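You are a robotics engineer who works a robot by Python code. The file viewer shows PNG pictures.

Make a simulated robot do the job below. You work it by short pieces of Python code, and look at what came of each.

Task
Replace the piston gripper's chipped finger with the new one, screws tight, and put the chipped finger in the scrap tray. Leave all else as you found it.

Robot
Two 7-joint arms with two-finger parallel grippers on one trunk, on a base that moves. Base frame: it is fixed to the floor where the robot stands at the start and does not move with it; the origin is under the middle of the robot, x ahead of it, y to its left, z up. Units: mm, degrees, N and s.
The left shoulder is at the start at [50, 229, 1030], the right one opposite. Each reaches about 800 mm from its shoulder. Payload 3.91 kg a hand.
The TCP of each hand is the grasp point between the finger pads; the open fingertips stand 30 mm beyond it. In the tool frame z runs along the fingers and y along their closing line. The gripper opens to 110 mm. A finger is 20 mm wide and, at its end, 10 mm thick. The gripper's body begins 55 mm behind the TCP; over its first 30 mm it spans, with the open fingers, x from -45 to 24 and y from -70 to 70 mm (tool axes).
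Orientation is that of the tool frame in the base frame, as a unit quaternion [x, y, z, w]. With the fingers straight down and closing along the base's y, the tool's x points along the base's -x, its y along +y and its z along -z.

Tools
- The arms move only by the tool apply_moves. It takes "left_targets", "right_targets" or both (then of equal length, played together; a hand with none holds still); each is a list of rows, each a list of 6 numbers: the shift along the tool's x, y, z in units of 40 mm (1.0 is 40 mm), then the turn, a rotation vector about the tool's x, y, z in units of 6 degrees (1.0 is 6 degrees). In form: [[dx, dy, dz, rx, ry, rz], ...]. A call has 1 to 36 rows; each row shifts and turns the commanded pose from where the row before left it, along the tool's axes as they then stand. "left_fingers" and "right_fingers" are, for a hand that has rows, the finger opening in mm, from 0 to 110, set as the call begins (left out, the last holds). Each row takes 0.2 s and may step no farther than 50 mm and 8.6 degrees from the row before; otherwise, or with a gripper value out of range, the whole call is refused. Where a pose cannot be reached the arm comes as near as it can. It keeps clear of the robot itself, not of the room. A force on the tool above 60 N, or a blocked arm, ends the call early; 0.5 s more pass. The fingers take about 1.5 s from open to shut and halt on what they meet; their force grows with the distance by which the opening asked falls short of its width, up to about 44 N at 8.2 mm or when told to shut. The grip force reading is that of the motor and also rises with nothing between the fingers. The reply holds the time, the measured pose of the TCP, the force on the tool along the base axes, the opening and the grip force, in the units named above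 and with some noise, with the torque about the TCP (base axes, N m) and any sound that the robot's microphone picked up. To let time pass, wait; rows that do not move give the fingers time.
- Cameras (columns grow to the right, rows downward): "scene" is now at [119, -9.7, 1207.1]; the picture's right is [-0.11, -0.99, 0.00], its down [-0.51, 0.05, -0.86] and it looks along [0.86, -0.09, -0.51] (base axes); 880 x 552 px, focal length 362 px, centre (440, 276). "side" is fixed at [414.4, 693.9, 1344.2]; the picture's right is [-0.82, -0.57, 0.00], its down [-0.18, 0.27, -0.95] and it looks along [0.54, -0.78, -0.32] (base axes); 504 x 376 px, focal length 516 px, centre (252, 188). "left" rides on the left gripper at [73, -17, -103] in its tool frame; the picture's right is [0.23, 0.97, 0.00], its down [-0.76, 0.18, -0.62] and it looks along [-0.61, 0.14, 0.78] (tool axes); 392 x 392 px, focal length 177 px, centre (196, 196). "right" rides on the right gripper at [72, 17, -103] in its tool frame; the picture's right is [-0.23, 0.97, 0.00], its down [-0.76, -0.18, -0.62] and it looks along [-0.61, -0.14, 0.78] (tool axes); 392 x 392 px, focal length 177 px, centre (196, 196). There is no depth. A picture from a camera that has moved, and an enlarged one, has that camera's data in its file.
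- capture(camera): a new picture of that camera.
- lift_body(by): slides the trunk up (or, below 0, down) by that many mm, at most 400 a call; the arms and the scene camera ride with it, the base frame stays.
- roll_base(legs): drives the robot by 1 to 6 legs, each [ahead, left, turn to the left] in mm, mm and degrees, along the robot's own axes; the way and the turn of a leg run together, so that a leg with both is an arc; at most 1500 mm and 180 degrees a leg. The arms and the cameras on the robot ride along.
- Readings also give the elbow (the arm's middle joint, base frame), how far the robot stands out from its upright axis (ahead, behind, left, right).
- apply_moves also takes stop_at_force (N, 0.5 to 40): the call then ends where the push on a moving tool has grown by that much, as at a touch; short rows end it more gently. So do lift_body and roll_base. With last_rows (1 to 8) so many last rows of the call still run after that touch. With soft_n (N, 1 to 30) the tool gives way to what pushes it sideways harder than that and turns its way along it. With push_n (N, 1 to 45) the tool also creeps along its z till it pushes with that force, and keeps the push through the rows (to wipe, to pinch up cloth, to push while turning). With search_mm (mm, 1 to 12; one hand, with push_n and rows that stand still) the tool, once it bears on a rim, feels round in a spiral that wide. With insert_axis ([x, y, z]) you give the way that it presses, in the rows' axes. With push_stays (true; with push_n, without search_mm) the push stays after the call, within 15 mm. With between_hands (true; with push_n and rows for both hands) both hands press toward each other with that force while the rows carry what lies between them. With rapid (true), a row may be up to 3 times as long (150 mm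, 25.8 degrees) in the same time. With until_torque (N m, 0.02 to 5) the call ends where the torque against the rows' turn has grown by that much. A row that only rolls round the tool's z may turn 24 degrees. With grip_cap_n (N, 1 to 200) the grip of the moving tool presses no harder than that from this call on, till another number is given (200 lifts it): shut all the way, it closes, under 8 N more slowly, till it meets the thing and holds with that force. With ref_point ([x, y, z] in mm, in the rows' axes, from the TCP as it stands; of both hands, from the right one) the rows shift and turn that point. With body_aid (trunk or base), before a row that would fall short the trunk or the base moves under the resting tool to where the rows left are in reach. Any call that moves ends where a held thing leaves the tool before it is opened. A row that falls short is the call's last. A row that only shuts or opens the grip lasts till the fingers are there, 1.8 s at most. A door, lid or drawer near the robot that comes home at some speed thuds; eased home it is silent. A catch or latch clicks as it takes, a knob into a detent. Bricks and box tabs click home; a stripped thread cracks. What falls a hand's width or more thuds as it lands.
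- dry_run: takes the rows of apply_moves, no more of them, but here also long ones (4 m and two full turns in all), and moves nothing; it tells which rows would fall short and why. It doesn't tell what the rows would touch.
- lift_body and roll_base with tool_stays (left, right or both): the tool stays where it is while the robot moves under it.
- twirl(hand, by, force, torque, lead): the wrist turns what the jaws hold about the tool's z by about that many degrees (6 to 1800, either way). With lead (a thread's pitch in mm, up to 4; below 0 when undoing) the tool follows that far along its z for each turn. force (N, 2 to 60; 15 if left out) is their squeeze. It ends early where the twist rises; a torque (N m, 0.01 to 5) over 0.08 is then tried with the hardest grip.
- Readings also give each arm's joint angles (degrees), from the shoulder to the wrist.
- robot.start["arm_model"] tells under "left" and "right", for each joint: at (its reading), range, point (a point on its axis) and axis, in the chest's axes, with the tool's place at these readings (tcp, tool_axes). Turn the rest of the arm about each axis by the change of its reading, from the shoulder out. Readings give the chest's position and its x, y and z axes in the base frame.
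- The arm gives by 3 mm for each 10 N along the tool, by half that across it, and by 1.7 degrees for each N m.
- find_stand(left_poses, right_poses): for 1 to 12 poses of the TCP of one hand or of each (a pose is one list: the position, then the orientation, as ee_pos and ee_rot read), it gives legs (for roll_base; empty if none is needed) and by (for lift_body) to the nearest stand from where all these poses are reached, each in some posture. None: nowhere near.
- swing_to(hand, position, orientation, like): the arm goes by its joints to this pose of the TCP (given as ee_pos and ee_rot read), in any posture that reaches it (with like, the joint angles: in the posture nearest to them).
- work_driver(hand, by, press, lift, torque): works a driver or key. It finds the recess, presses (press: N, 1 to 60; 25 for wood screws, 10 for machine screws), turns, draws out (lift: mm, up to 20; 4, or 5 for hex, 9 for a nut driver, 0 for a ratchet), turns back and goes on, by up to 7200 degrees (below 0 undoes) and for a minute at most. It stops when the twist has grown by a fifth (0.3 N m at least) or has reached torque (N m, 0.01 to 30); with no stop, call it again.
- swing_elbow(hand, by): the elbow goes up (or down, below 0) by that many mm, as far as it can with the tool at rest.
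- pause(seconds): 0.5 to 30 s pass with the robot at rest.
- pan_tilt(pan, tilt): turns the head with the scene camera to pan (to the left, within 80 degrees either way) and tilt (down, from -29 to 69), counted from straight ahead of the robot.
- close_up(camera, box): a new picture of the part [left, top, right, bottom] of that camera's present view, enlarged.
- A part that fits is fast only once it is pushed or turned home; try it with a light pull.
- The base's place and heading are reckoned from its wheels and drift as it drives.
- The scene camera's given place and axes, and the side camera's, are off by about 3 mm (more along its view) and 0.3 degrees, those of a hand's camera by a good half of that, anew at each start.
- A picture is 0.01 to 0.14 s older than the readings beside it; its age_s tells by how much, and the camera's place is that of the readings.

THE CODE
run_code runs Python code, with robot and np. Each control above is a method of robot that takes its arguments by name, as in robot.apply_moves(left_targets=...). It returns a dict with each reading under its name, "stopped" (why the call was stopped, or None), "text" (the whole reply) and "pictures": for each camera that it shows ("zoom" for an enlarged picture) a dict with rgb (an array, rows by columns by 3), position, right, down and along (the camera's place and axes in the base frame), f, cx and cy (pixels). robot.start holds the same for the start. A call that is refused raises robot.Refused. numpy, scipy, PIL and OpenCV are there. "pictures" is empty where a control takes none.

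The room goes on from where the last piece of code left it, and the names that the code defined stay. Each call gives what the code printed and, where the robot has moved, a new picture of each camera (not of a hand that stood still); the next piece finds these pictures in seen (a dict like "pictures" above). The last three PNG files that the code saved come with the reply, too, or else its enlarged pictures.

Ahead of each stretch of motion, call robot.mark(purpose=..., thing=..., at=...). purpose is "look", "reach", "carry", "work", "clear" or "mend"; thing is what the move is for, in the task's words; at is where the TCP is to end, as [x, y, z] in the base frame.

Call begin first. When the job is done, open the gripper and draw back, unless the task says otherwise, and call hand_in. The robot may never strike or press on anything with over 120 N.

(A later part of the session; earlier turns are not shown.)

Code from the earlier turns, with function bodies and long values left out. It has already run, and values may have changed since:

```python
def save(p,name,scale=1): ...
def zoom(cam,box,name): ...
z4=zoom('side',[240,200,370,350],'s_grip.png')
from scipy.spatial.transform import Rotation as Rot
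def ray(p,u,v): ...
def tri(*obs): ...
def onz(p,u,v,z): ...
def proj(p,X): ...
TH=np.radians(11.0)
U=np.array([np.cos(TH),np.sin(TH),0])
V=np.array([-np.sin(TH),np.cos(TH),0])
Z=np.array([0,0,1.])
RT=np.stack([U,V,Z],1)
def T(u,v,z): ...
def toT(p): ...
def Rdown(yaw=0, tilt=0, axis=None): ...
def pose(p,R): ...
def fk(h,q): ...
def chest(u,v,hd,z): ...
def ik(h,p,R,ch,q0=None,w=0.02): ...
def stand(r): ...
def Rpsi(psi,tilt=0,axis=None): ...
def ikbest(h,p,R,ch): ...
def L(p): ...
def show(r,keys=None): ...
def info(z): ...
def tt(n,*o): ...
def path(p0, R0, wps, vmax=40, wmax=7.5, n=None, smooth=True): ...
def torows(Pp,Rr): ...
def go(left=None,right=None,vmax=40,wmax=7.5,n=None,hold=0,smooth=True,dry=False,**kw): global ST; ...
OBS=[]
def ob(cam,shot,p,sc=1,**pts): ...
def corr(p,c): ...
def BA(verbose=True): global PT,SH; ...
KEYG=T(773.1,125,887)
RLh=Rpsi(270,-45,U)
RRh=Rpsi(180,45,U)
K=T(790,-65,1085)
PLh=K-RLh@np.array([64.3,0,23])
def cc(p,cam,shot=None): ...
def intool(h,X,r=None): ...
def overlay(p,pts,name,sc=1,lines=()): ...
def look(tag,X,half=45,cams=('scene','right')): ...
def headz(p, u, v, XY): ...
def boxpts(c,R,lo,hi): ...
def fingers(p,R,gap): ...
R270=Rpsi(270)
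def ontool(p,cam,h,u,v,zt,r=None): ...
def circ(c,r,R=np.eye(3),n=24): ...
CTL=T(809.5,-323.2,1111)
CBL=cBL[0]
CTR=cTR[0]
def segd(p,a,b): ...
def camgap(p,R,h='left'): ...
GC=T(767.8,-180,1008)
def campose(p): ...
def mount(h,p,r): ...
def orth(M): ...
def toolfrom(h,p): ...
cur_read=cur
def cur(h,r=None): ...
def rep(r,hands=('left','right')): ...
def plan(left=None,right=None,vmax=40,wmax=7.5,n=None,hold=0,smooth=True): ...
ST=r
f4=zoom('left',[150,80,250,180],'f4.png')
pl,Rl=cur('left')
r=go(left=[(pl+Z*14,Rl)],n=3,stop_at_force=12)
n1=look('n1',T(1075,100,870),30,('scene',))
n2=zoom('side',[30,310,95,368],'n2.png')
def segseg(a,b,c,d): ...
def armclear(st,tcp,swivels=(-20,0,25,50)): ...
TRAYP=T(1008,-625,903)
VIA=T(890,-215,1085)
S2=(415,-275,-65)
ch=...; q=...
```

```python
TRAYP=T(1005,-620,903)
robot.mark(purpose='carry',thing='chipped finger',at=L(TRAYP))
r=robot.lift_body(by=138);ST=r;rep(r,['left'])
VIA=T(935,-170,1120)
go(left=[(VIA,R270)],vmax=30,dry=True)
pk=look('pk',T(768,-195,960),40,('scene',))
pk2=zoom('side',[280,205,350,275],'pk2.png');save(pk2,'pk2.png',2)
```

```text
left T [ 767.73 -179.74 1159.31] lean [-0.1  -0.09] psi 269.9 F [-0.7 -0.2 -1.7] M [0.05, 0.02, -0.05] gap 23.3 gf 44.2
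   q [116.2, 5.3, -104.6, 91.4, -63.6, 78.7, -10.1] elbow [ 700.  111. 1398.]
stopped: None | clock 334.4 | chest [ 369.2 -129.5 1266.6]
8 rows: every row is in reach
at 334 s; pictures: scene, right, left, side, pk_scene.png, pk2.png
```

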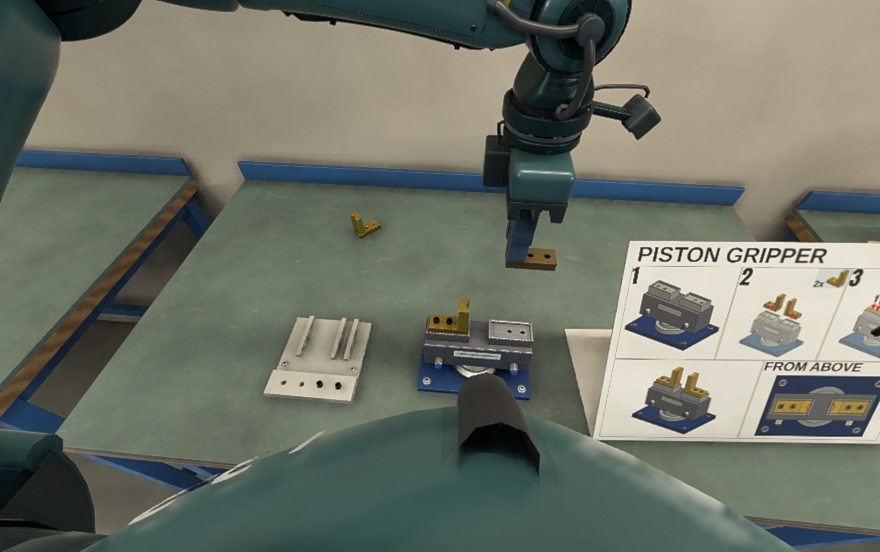

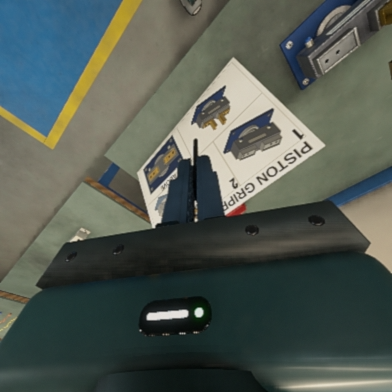

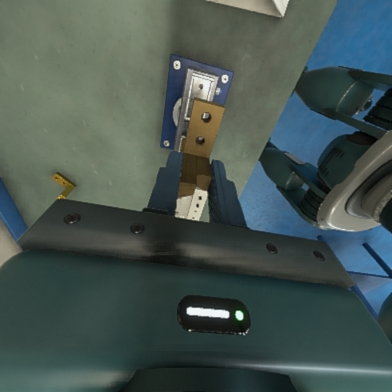

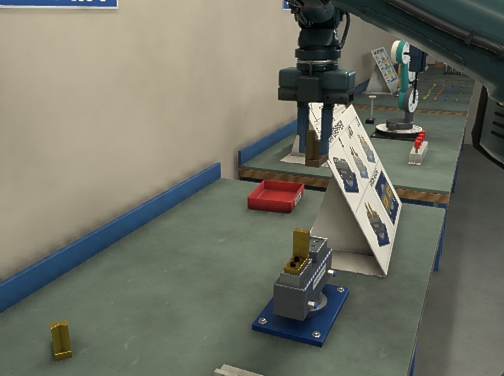

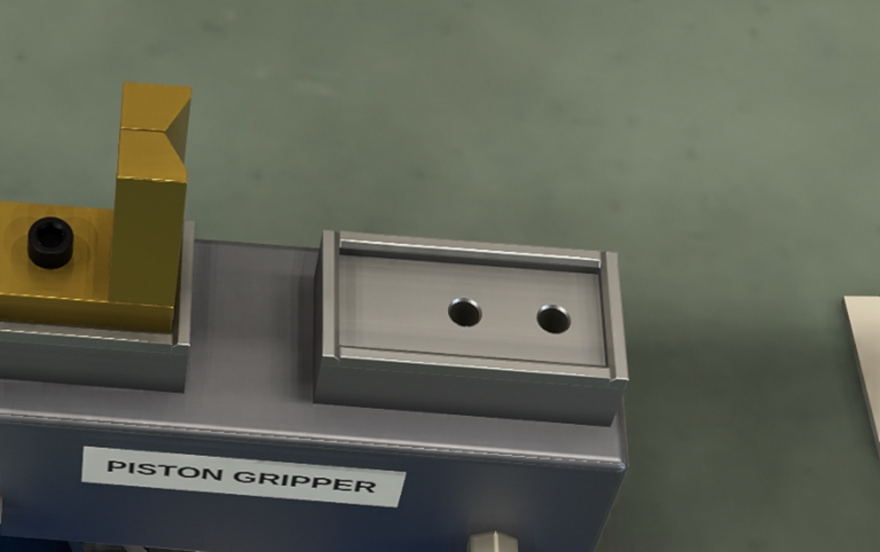

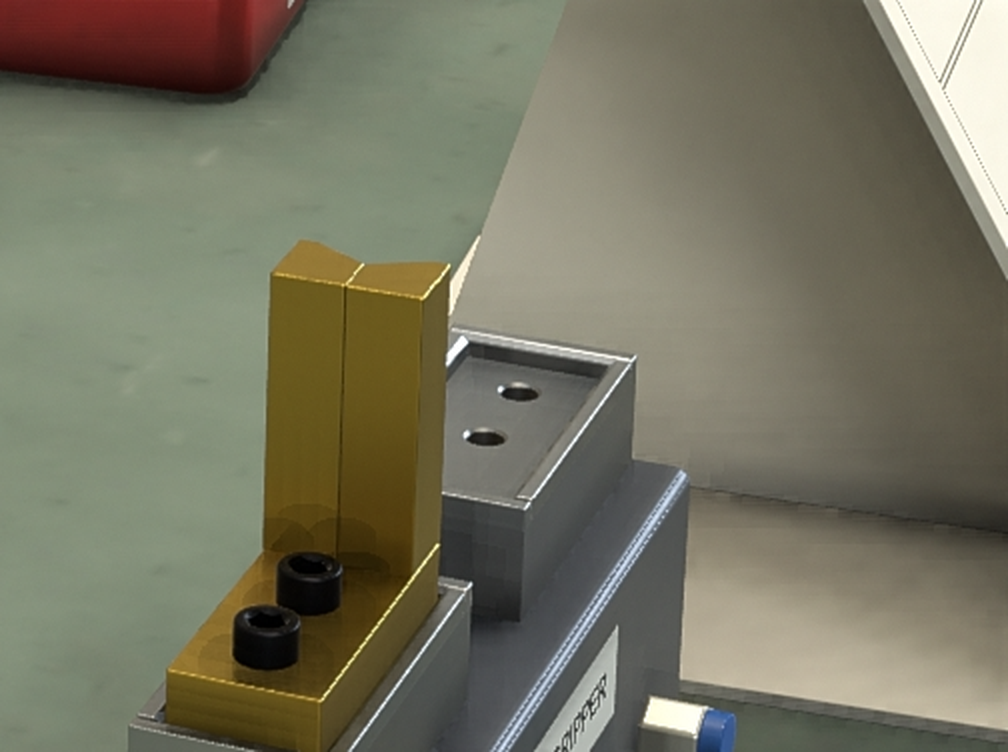

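```python
ob('scene','s9',pk['scene'],tI=(464.5,312),tO=(554,319),rFL=(323,356),rFR=(628,380),rBR=(617,252),lI=(50,236),t1=(186,181),t2=(117,178),t3=(123,83),t4=(191,87))
ob('side','d1',pk2,2,tI=(485,437),tO=(518,392),rFL=(526,503),rFR=(636,356),rBR=(452,329),lI=(309,567),lO=(266,619),t2=(421,298),t3=(271,273),t1=(449,263))
r=go(left=[(VIA,R270)],vmax=30)
def leg_to(u,v,hd):
    x,y,h=ST['robot x, y, heading'];tgt=T(u,v,0);dth=np.radians(hd)+TH-np.radians(h)
    d=Rot.from_rotvec(-Z*(np.radians(h)+dth/2)).apply(tgt-np.array([x,y,0]))/np.sinc(dth/2/np.pi)
    return [round(float(d[0]),1),round(float(d[1]),1),round(float(np.degrees(dth)),1)]
S1=toT(ST['robot x, y, heading'][:2]+[0]);print(S1,ST['robot x, y, heading'])
lg=leg_to(*S2);print(lg)
r=robot.roll_base(legs=[lg],tool_stays='left');ST=r;rep(r);print(r['robot x, y, heading'],toT(r['robot x, y, heading'][:2]+[0]))
```

```text
left T [ 934.41 -168.66 1119.87] lean [0.11 0.08] psi 269.9 F [-1.1 -0.3 -1.9] M [0.04, 0.03, 0.01] gap 23.3 gf 43.6
   q [101.8, -7.8, -107.8, 42.3, -68.0, 86.0, -42.6] elbow [ 717.   39. 1324.]
stopped: None | clock 336.5 | chest [ 369.  -129.4 1266.7]
[ 372.51 -130.17    0.  ] [390.5, -56.7, 11.2]
[119.8, -105.1, -65.2]
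left T [ 936.48 -163.7  1120.94] lean [ 0.12 -0.1 ] psi 270.5 F [-0.5  0.2 -2.2] M [0.04, 0.03, 0.01] gap 23.3 gf 44.0
   q [113.7, 37.5, -116.0, 92.2, -71.5, 78.8, -20.3] elbow [ 811.  106. 1359.]
right T [ 555.34 -558.69 1268.77] lean [-0.07 -0.27] psi 129.4 F [-0.2 -0.2 -1. ] M [0.02, 0.01, -0.03] gap 4.0 gf 44.7
   q [125.6, 76.8, -85.6, 126.7, -58.1, 115.2, -92.5] elbow [ 329. -705. 1322.]
stopped: stopped in leg 1: the robot was blocked (the scanner: something stands in the base's way); the commanded pose is now the measured one | clock 342.7 | chest [ 400.2 -170.4 1268.1]
  > stops so far: 1
  > stopped in leg 1: the robot was blocked (the scanner: something stands in the base's way); the commanded pose is now the measured one
[426.3, -89.0, -9.5] [ 401.49 -168.71    0.  ]
at 343 s; pictures: scene, right, left, side
```

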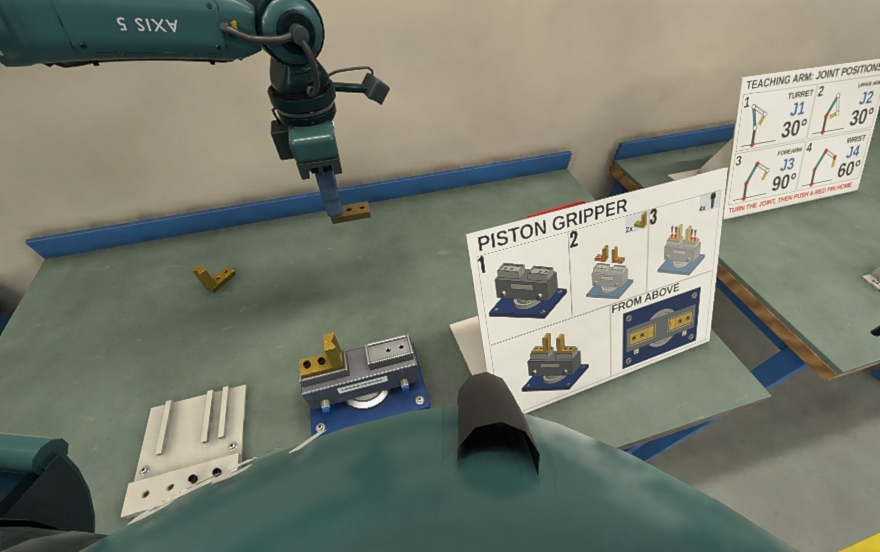

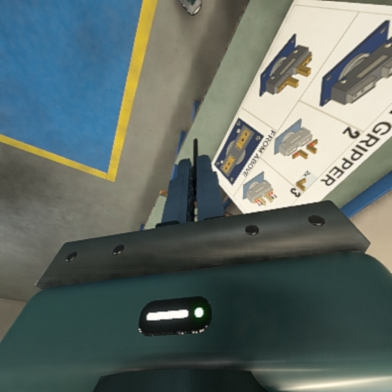

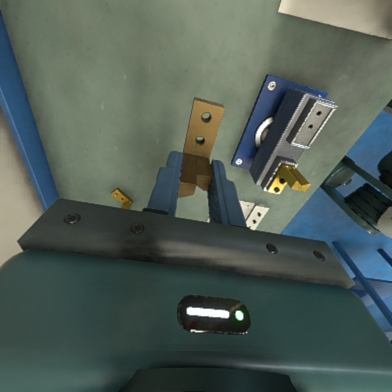

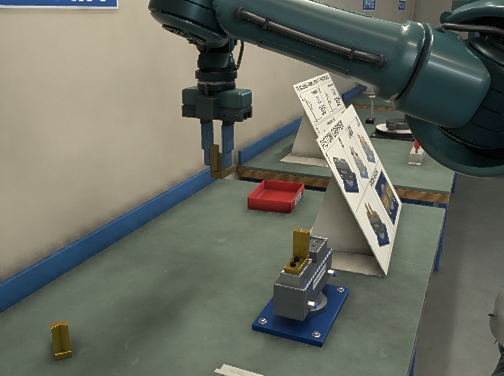

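```python
print(r['text'])
b1=zoom('left',[282,110,392,290],'b1.png');save(b1,'b1.png',2)
b2=zoom('side',[380,200,504,376],'b2.png');save(b2,'b2.png',2)
b3=zoom('right',[110,0,290,130],'b3.png');save(b3,'b3.png',2)
```

```text
clock: 342.7
left_ee_pos: [949.2, 17.6, 1120.5]
left_ee_rot: [0.775, -0.632, 0.001, 0.0]
left_force: [-0.5, 0.1, -2.2]
left_ft_torque: [0.04, 0.03, 0.01]
left_finger_gap: 23.3
left_grasp_force: 44.0
left_joint angles: [113.7, 37.5, -116.0, 92.2, -71.5, 78.8, -20.3]
left_elbow: [775.6, 258.7, 1359.3]
right_ee_pos: [650.1, -443.3, 1267.6]
right_ee_rot: [0.338, 0.941, -0.003, 0.002]
right_force: [-0.2, -0.2, -1.0]
right_ft_torque: [0.02, 0.01, -0.03]
right_finger_gap: 4.0
right_grasp_force: 44.7
right_joint angles: [125.6, 76.8, -85.6, 126.7, -58.1, 115.2, -92.5]
right_elbow: [457.9, -629.3, 1322.1]
trunk travel left (down, up): [-488.0, 15.0]
robot x, y, heading: [426.3, -89.0, -9.5]
stands out: [565.0, 295.0, 476.0, 589.0]
chest position: [425.4, -90.9, 1268.1]
chest axes: [[0.986, -0.1667, -0.0002], [0.1667, 0.986, 0.0], [0.0002, 0.0, 1.0]]
head pan, tilt: [4.9, 49.9]
stops so far: 1
stopped in leg 1: the robot was blocked (the scanner: something stands in the base's way); the commanded pose is now the measured one
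at 343 s; pictures: b1.png, b2.png, b3.png
```

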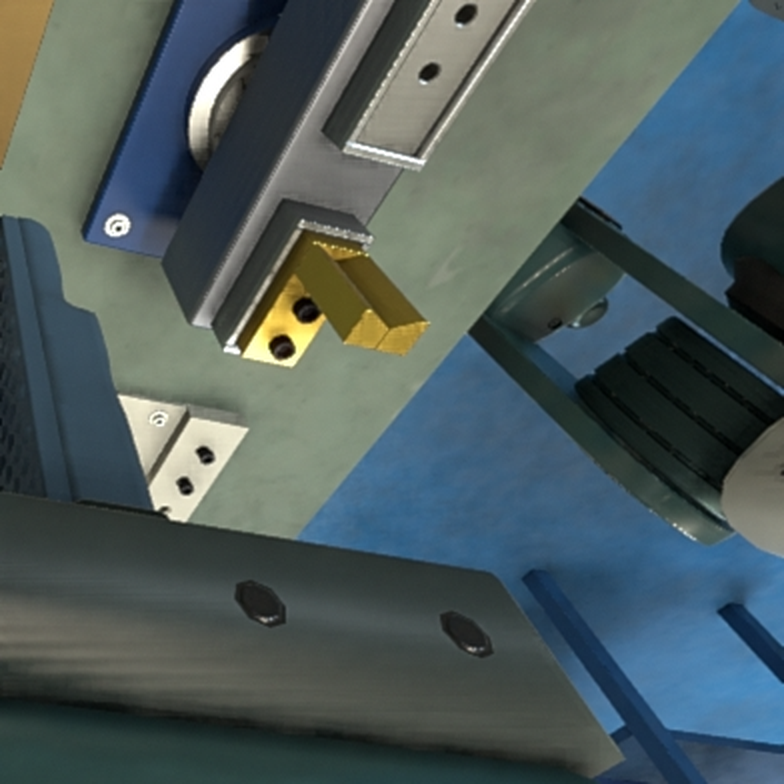

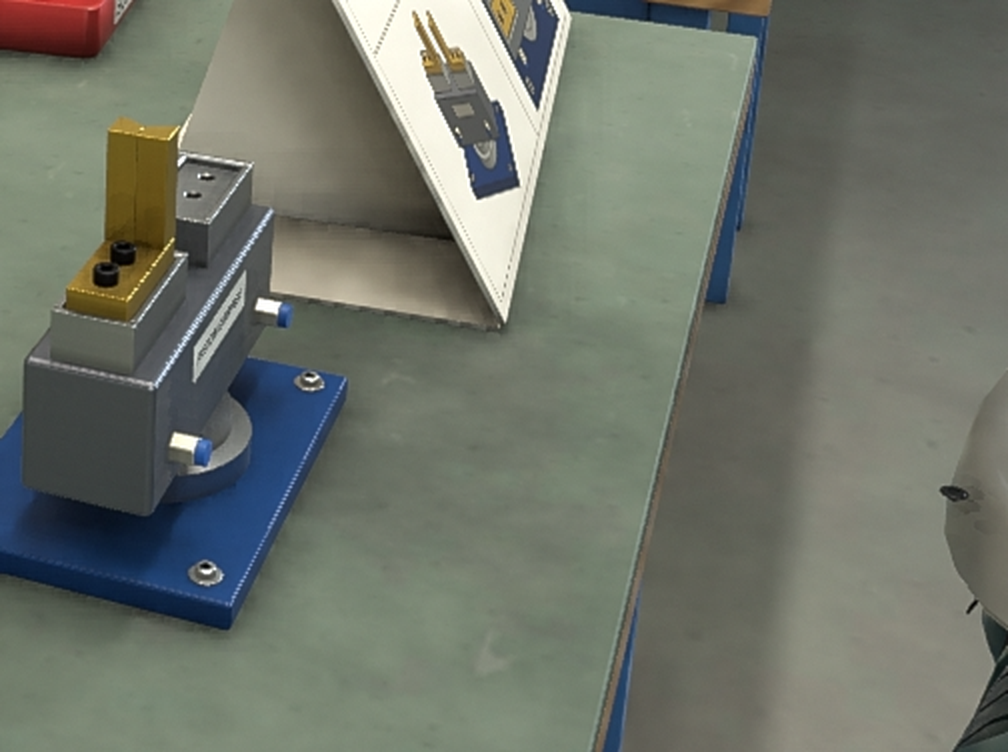

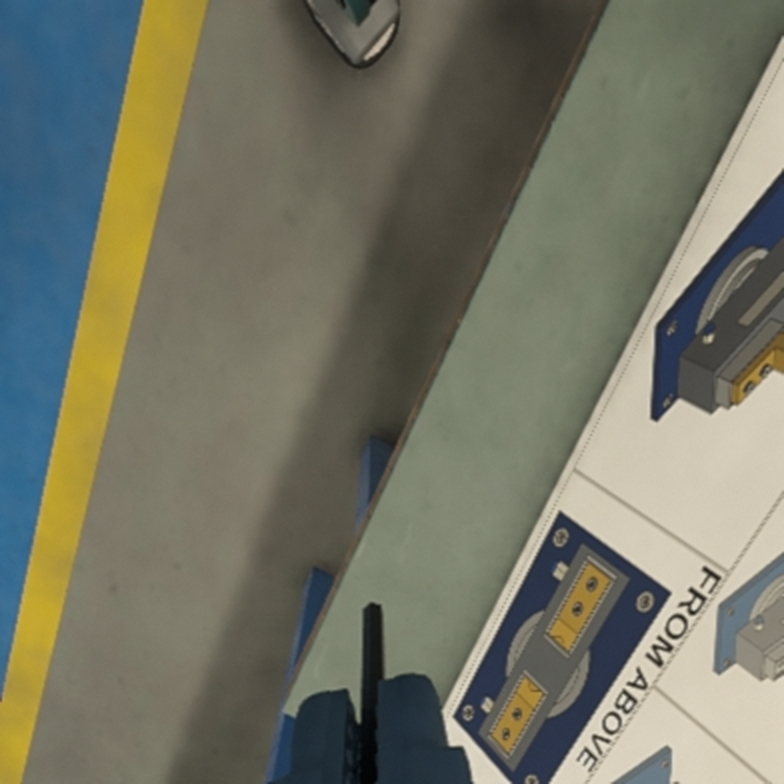

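```python
for st in [(385,-560,-20.5,1268),(385,-620,-20.5,1268),(385,-680,-20.5,1268),(385,-740,-20.5,1268),(385,-800,-20.5,1268),(385,-620,-20.5,1280)]:
    c,Rc=chest(*st)
    print(st,toT(c+Rc@np.array([50,229,0])).round(0),[ (u,armclear(st,T(u,-630,903),(0,20,35,50,70))) for u in (985,1010)])
r=robot.find_stand(left_poses=[pose(T(1000,-630,903),R270)]);print(r['text'])
```

```text
(385, -560, -20.5, 1268) [ 512. -363. 1268.] [(985, (571, [57, 81, 92, 99, 100])), (1010, (592, [57, 76, 86, 93, 96]))]
(385, -620, -20.5, 1268) [ 512. -423. 1268.] [(985, (545, [58, 88, 102, 109, 111])), (1010, (567, [60, 88, 102, 111, 114]))]
(385, -680, -20.5, 1268) [ 512. -483. 1268.] [(985, (525, [54, 88, 104, 112, 116])), (1010, (548, [58, 91, 108, 118, 123]))]
(385, -740, -20.5, 1268) [ 512. -543. 1268.] [(985, (512, [49, 85, 102, 112, 118])), (1010, (535, [54, 89, 107, 119, 126]))]
(385, -800, -20.5, 1268) [ 512. -603. 1268.] [(985, (505, [43, 79, 97, 109, 117])), (1010, (529, [49, 84, 104, 117, 126]))]
(385, -620, -20.5, 1280) [ 512. -423. 1280.] [(985, (549, [61, 90, 102, 109, 111])), (1010, (571, [63, 89, 103, 111, 115]))]
legs: [[75.0, -375.0, 0.0], [0.0, 0.0, -30.0]]
by: -100.0
at 343 s; pictures: scene, side
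```

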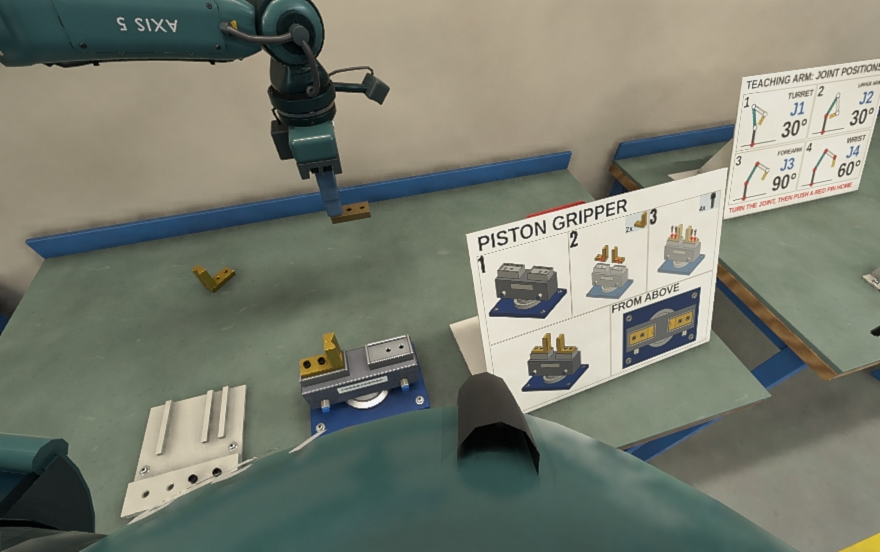

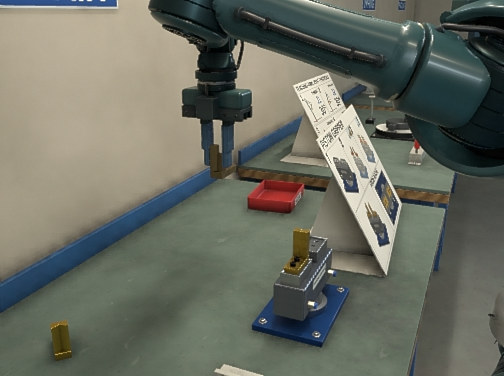

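```python
robot.mark(purpose='carry',thing='chipped finger',at=L(TRAYP))
hd=ST['robot x, y, heading'][2]-11
lg=leg_to(386,-630,hd);print(lg)
r=robot.roll_base(legs=[lg]);ST=r;rep(r);print(r['robot x, y, heading'],toT(r['robot x, y, heading'][:2]+[0]))
```

```text
[147.0, -437.5, 0.0]
left T [ 923.62 -514.63 1121.49] lean [ 0.12 -0.21] psi 270.9 F [-1.2  0.1 -2.1] M [0.0, 0.0, -0.03] gap 23.7 gf 44.1
   q [113.7, 37.5, -116.0, 92.2, -71.6, 78.8, -20.3] elbow [ 801. -244. 1362.]
right T [ 543.74 -912.2  1268.6 ] lean [ 0.03 -0.25] psi 129.8 F [-0.5  0.7  0.5] M [-0.03, -0.01, 0.04] gap 4.0 gf 44.0
   q [125.6, 76.8, -85.6, 126.7, -58.1, 115.2, -92.5] elbow [  321. -1060.  1321.]
stopped: stopped in leg 1: the robot was blocked (the scanner: something stands in the base's way); the commanded pose is now the measured one | clock 350.4 | chest [ 389.4 -523.8 1267.6]
  > stops so far: 2
  > stopped in leg 1: the robot was blocked (the scanner: something stands in the base's way); the commanded pose is now the measured one
[480.0, -442.0, -9.3] [ 386.84 -525.47    0.  ]
at 350 s; pictures: scene, right, left, side
```

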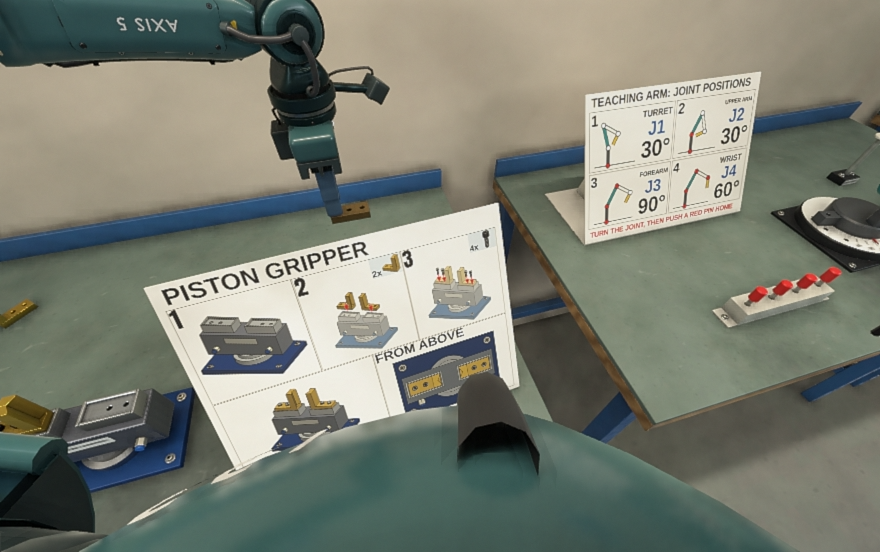

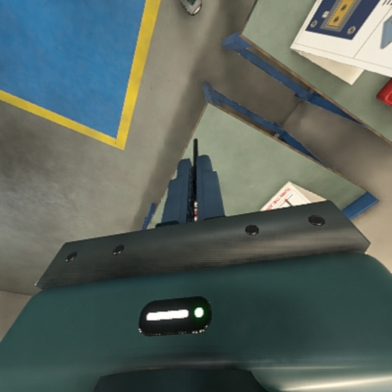

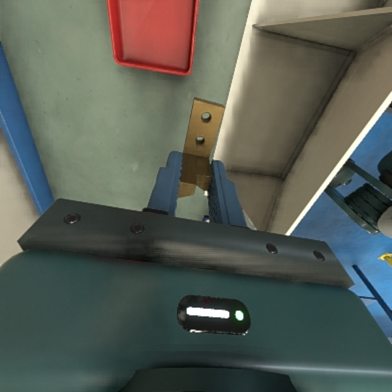

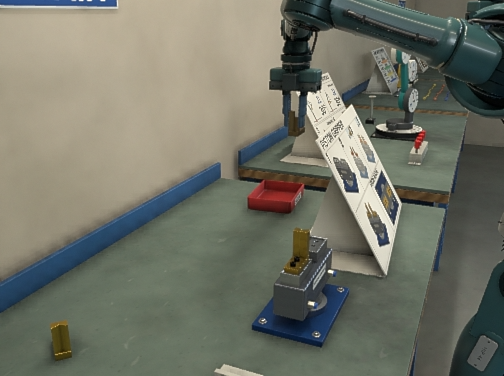

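```python
t1=zoom('left',[90,0,230,140],'t1.png');save(t1,'t1.png',2)
t2=zoom('side',[230,160,330,230],'t2.png');save(t2,'t2.png',2)
t3=zoom('side',[260,0,504,230],'t3.png');save(t3,'t3.png',2)
```

```text
at 350 s; pictures: t1.png, t2.png, t3.png
```

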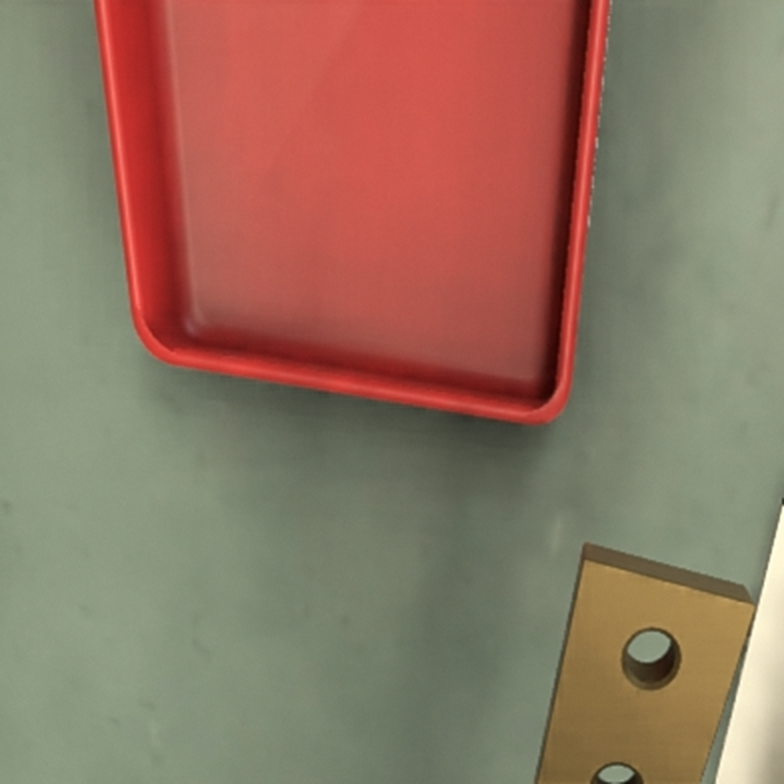

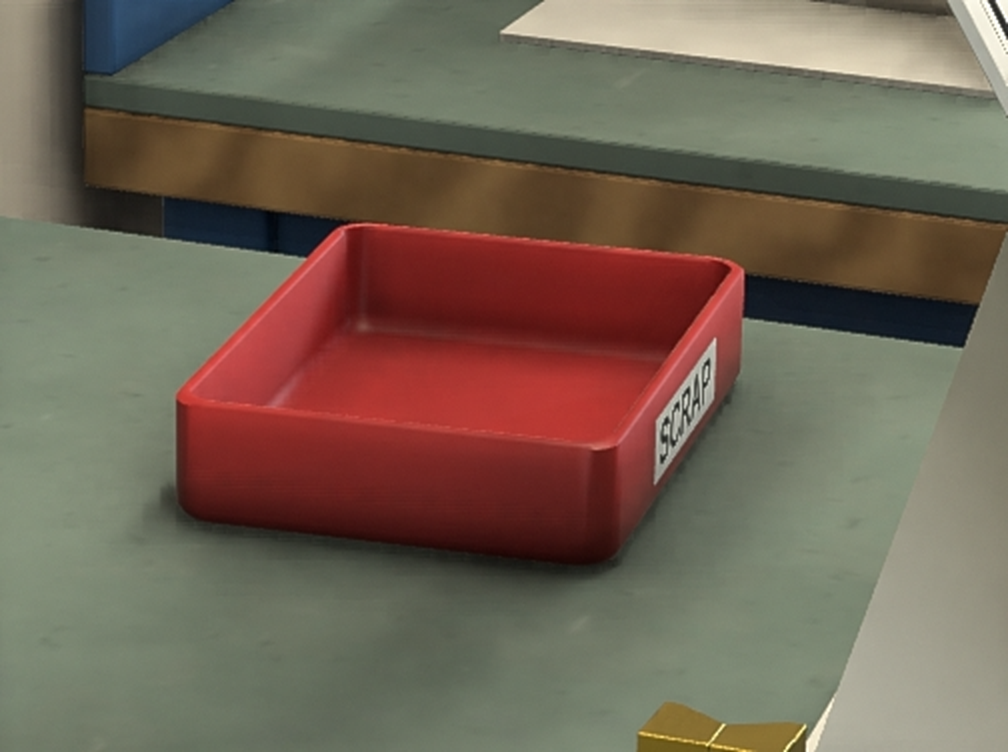

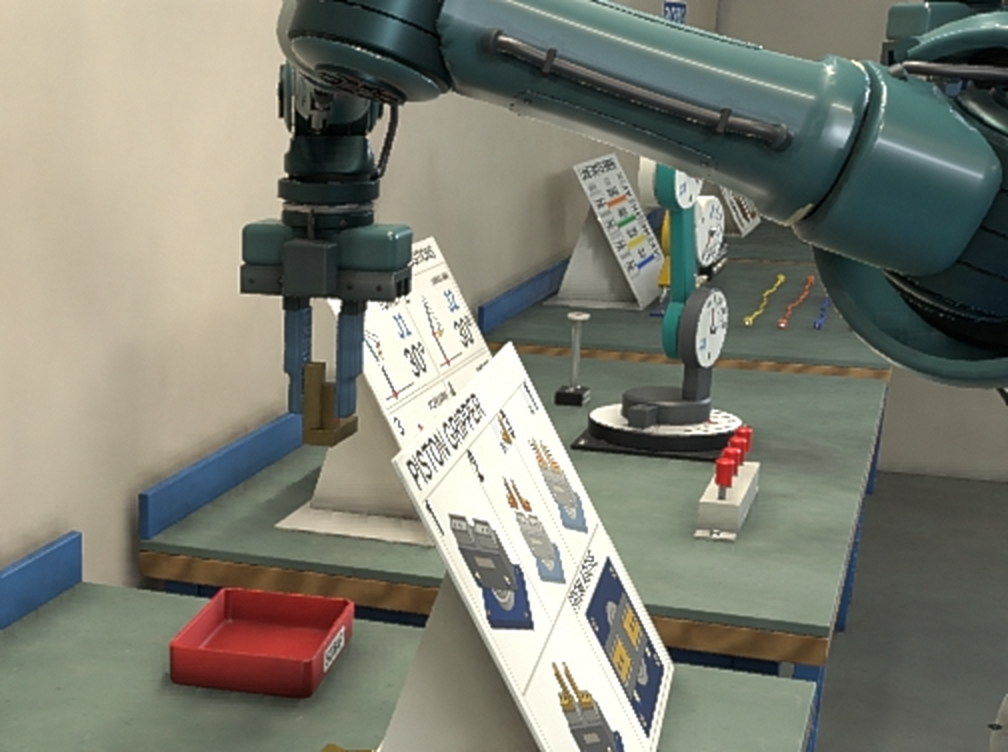

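```python
a=cc(t1,'left');b=cc(t2,'side')
for uv1,uv2 in (((571,427),(615,452)),((136,358),(172,400))):
    x,e=tri((a,uv1[0]/2,uv1[1]/2),(b,uv2[0]/2,uv2[1]/2));print(toT(x),e)
print([toT(onz(a,u/2,v/2,882)).round(0) for u,v in ((571,427),(136,358),(610,0),(96,0))])
print('elbow px',proj(cc(t3,'side'),ST['left_elbow'])*2,'mm/px',np.linalg.norm(np.array(ST['left_elbow'])-t3['position'])/t3['f']/2)
sc=robot.capture(camera='scene')['pictures']['scene']
print('card TL px',proj(cc(sc,'scene'),CTL),proj(cc(sc,'scene'),CTR))
def swivel(r=None):
    r=r or ST;Rc=np.array(r['chest axes']).T;S=np.array(r['chest position'])+Rc@np.array([50,229,0]);p,R=cur('left');Wp=p-R[:,2]*190;E=np.array(r['left_elbow'])
    e=(Wp-S)/np.linalg.norm(Wp-S);lft=np.cross(Z,e);lft/=np.linalg.norm(lft);up=np.cross(e,lft)
    return dict(swivel=round(np.degrees(np.arctan2((E-S)@up,(E-S)@lft))),elbow_gap=round(segd(E,CTL,CTR)),upper=round(segseg(S,E,CTL,CTR)),fore=round(segseg(E,Wp,CTL,CTR)),D=round(np.linalg.norm(Wp-S)))
print(swivel())
TRAYP=T(992,-606,903);RTR=Rpsi(274)
go(left=[(TRAYP+Z*130,RTR),(TRAYP+Z*70,RTR),(TRAYP,RTR)],vmax=25,dry=True)
print(armclear((389,-524,-20.3,1268),TRAYP,(0,10,20,35,50)))
```

```text
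[ 938.31 -560.07  885.03] [1.95, 1.95]
[1055.5 -546.8  887.6] [3.41, 3.41]
[array([ 940., -559.,  882.]), array([1061., -545.,  882.]), array([ 951., -643.,  882.]), array([1068., -613.,  882.])]
elbow px [382.38  -4.46] mm/px 0.5244078520716352
card TL px [159.7  285.08] [508.67 206.1 ]
{'swivel': 21, 'elbow_gap': 264, 'upper': 248, 'fore': 225, 'D': 451}
13 rows: every row is in reach
(580, [58, 71, 81, 92, 98])
at 350 s; pictures: scene, side
```

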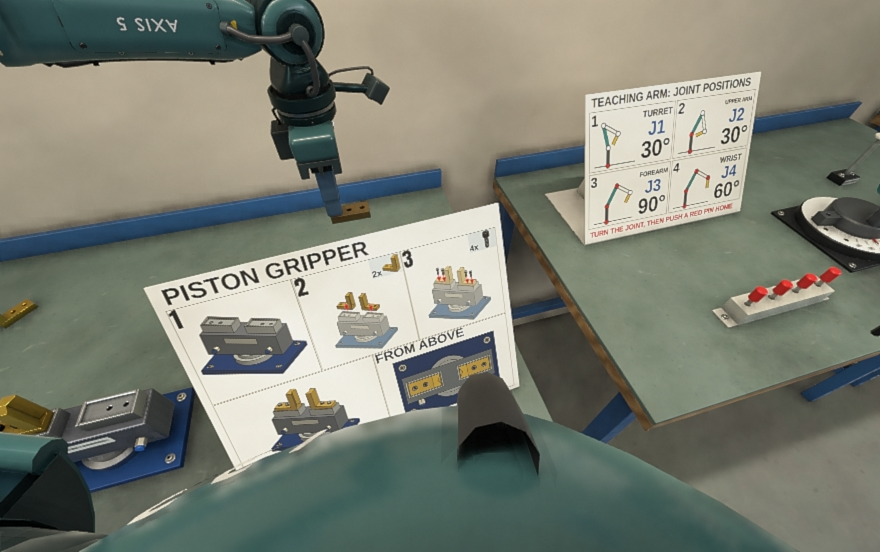

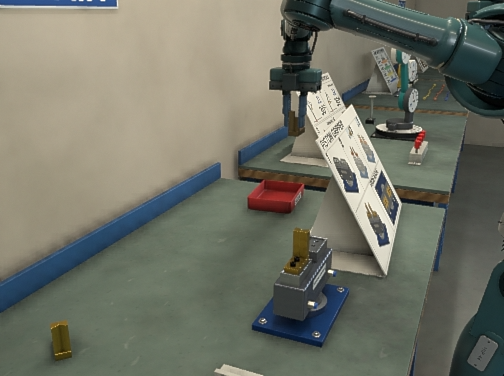

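```python
CTL0,CTR0,CBL0=CTL.copy(),CTR.copy(),CBL.copy()
CTL=onz(cc(sc,'scene'),145,288,1111);CTR=onz(cc(sc,'scene'),498,203,1111);print(toT(CTL),toT(CTR))
TRAYP=T(992,-586,903);RTR=Rpsi(276)
robot.mark(purpose='carry',thing='chipped finger',at=L(TRAYP))
r=go(left=[(TRAYP+Z*150-U*8,RTR),(TRAYP+Z*62,RTR)],vmax=25)
print(swivel())
t3=zoom('side',[230,0,504,230],'t3.png');save(t3,'t3.png',2)
```

```text
[ 809.23 -308.77 1111.  ] [ 845.18 -729.31 1111.  ]
left T [ 992.74 -586.56  963.06] lean [0.11 0.17] psi 275.7 F [-0.5  0.2 -3.1] M [0.03, 0.01, -0.03] gap 23.7 gf 44.3
   q [90.3, 17.3, -116.5, 57.4, -74.9, 68.3, -26.8] elbow [ 823. -362. 1261.]
stopped: None | clock 352.8 | chest [ 389.5 -523.8 1267.6]
  > stops so far: 2
{'swivel': 24, 'elbow_gap': 150, 'upper': 150, 'fore': 127, 'D': 555}
at 353 s; pictures: scene, left, side, t3.png
```

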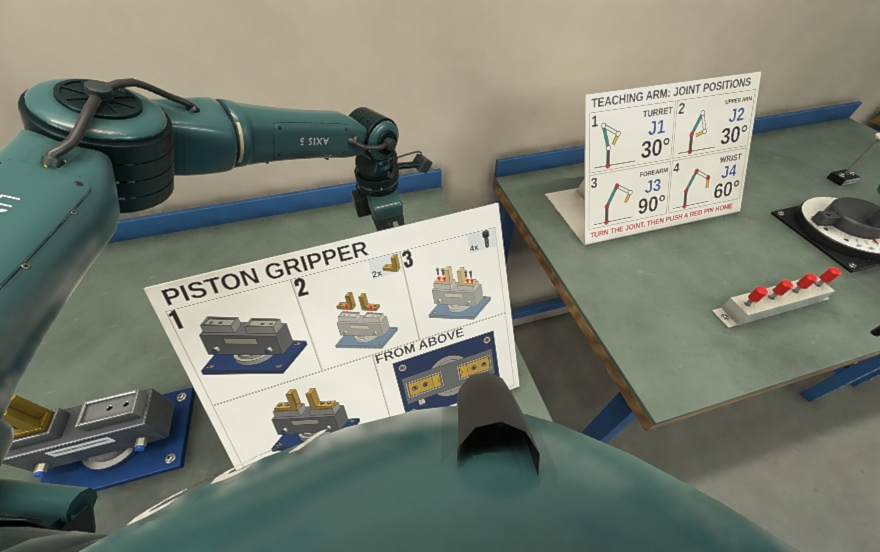

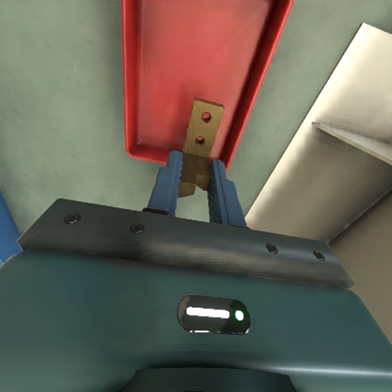

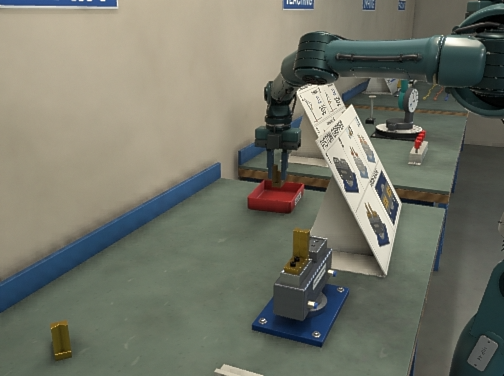

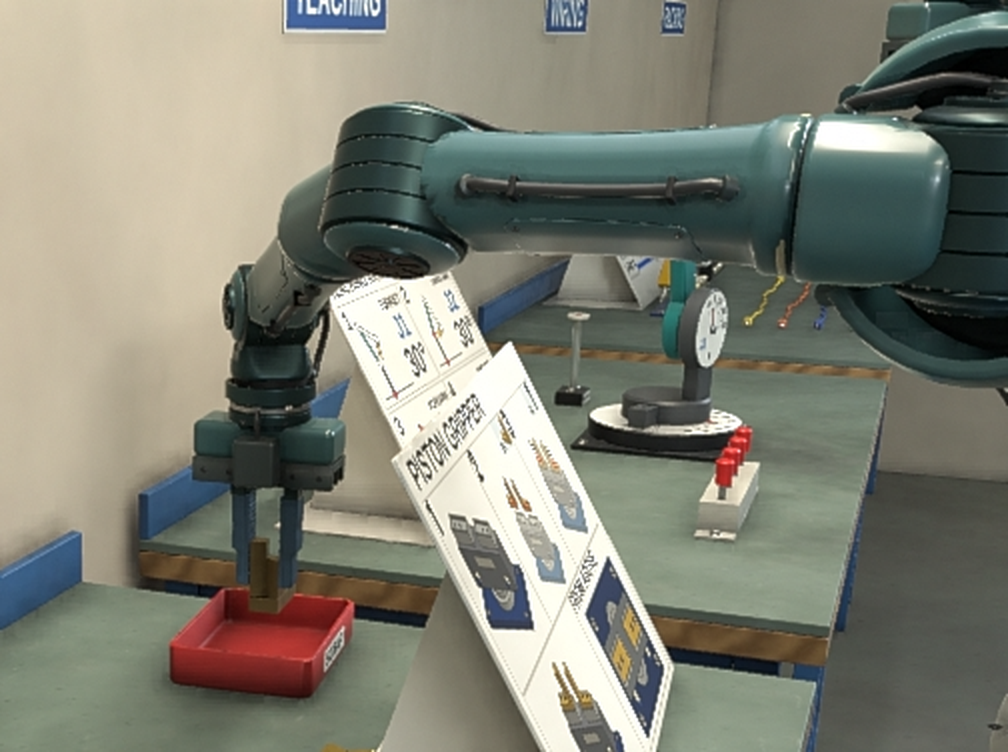

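```python
p=cc(robot.capture(camera='left')['pictures']['left'],'left')
print([intool('left',onz(p,u,v,884)).round(0) for u,v in ((126,156),(160,162),(231,166),(290,0),(123,0))])
pl,Rl=cur('left')
r=go(left=[(TRAYP+Z*14,RTR)],vmax=16)
r=go(left=[(TRAYP-Z*7,RTR)],n=7,stop_at_force=3)
print(swivel())
t2=zoom('side',[230,150,330,230],'t2.png');save(t2,'t2.png',2)
```

```text
[array([-32., -72.,  79.]), array([-31., -34.,  79.]), array([-17.,  47.,  79.]), array([117.,  41.,  79.]), array([ 90., -72.,  79.])]
left T [ 992.34 -584.79  917.81] lean [ 0.03 -0.06] psi 276.1 F [ 0.  -0.5 -2.1] M [0.05, 0.01, -0.04] gap 23.7 gf 43.7
   q [84.8, 15.3, -116.8, 52.3, -75.9, 64.9, -28.6] elbow [ 821. -372. 1233.]
stopped: None | clock 354.2 | chest [ 389.4 -524.  1267.6]
  > stops so far: 2
left T [ 991.59 -583.74  906.3 ] lean [-0.06 -0.1 ] psi 276.2 F [-0.  -0.6 -2.1] M [0.01, 0.03, 0.03] gap 23.7 gf 43.6
   q [83.2, 14.4, -116.8, 50.3, -76.1, 64.1, -29.4] elbow [ 820. -374. 1222.]
stopped: stopped in row 6 (left hand): the force on the tool changed by as much as was asked; the commanded pose now lies on the row's line, as far along as the tool got | clock 355.8 | chest [ 389.2 -523.8 1267.5]
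  > stops so far: 2
  > stopped in row 6 (left hand): the force on the tool changed by as much as was asked; the commanded pose now lies on the row's line, as far along as the tool got
{'swivel': 23, 'elbow_gap': 111, 'upper': 111, 'fore': 89, 'D': 568}
at 356 s; pictures: scene, left, side, t2.png
```

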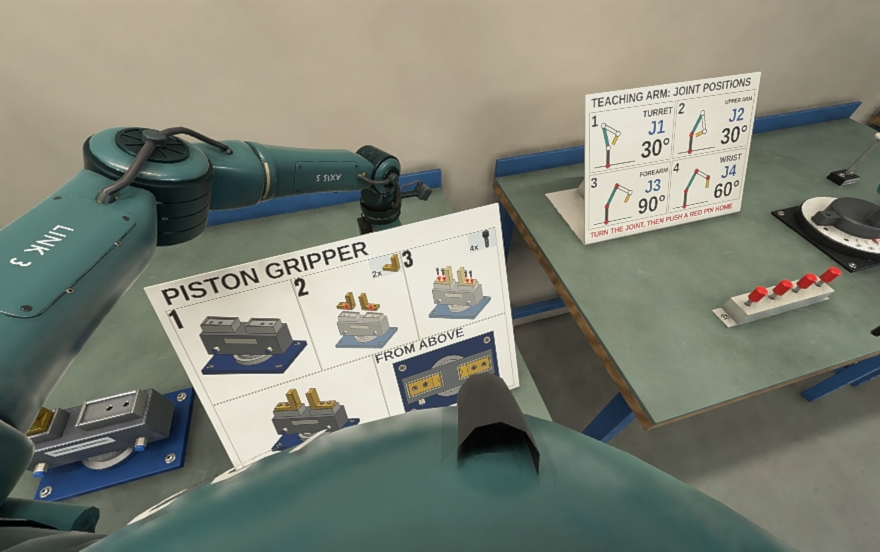

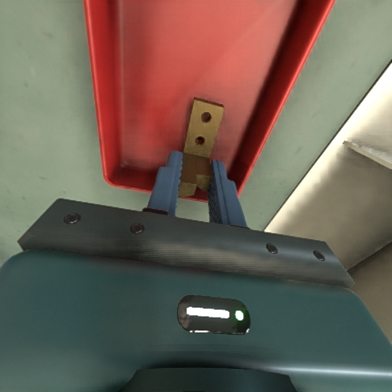

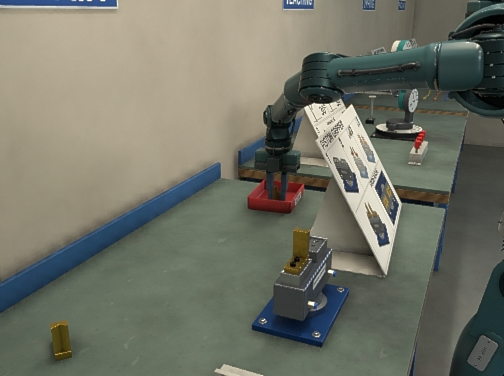

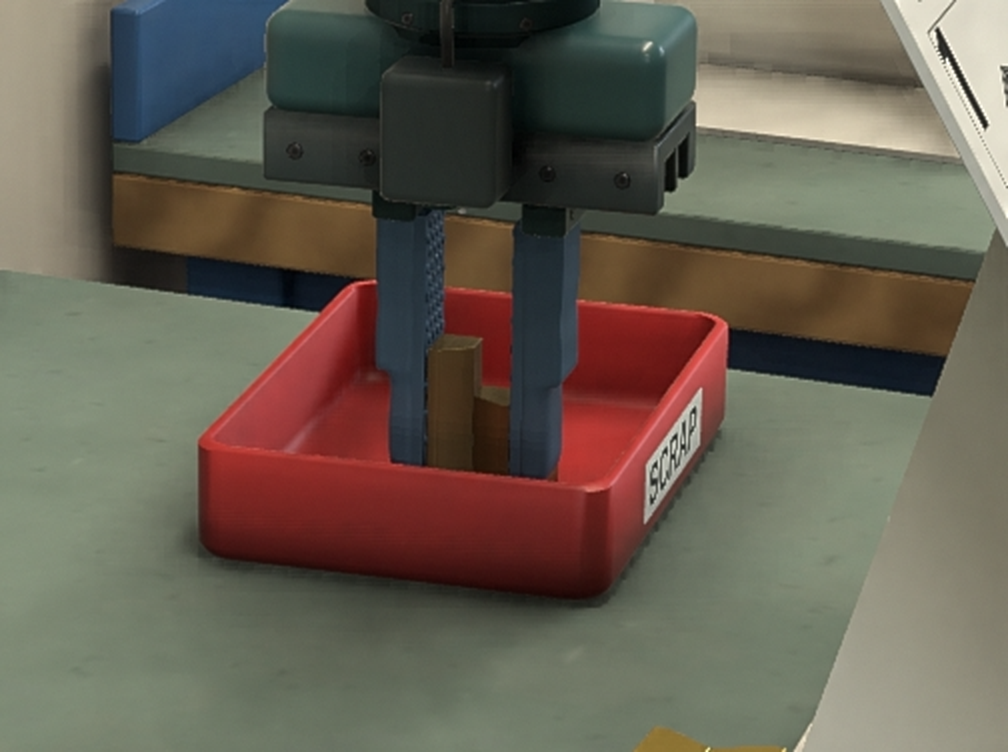

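```python
ch=chest(390,-175,-20,1268)
for n,h,p,R in [('new','left',T(1060,112,900),Rpsi(316)),('pocket','left',T(768,-180,1008),R270),('h1','left',T(697,62,893),R270),('h2','left',T(697,92,893),R270),('key','left',KEYG,R270),('hoL','left',PLh,RLh),('hoR','right',K,RRh),('drv','right',T(768,-208,1065),Rpsi(150))]:
    q,e,pts,m=ikbest(h,p,R,ch);print(n,q.round(0),round(e,1),[x.round(0) for x in pts],round(m))
robot.mark(purpose='clear',thing='chipped finger',at=L(cur('left')[0]+Z*90))
r=robot.apply_moves(left_targets=[[0]*6],left_fingers=38);ST=r
pl,Rl=cur('left')
NW=T(1050,-245,1010)
W=[(pl+Z*90,Rl),(pl+Z*135+V*100+U*15,Rpsi(288)),(NW,Rpsi(316))]
go(left=W,vmax=32,dry=True)
t2=zoom('side',[230,150,330,230],'t2.png');save(t2,'t2.png',2)
```

```text
new [  77.   49. -107.   44.  -76.   65.  -30.] 0.0 [array([ 515.,   23., 1268.]), array([ 789.,  158., 1212.]), array([1060.,  112., 1090.])] 40
pocket [  96.   38. -111.  122.  -95.   73.   13.] 0.0 [array([ 515.,   23., 1268.]), array([ 815.,  103., 1287.]), array([ 768., -180., 1198.])] 22
h1 [  78.   88. -128.  137. -131.   59.   -9.] 0.0 [array([ 515.,   23., 1268.]), array([ 643.,  306., 1250.]), array([ 697.,   62., 1083.])] 7
h2 [  77.   95. -127.  135. -130.   57.  -18.] 0.0 [array([ 515.,   23., 1268.]), array([ 609.,  319., 1259.]), array([ 697.,   92., 1083.])] 9
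key [  81.   92. -123.  121. -114.   55.  -34.] 0.0 [array([ 515.,   23., 1268.]), array([ 624.,  314., 1257.]), array([ 773.,  125., 1077.])] 23
hoL [  93.  103. -109.  128.  -60.   49.  -63.] 0.0 [array([ 515.,   23., 1268.]), array([ 574.,  328., 1259.]), array([ 790.,  131., 1190.])] 16
hoR [  83.   -4.  -91.   84.  -76.   48. -120.] 0.0 [array([ 359., -407., 1268.]), array([ 660., -470., 1229.]), array([ 790., -199., 1219.])] 19
drv [ 97.  -2. -99.  91. -83.  80. -78.] 0.0 [array([ 359., -407., 1268.]), array([ 658., -483., 1304.]), array([ 768., -208., 1255.])] 21
16 rows: every row is in reach
at 356 s; pictures: scene, left, side, t2.png
```

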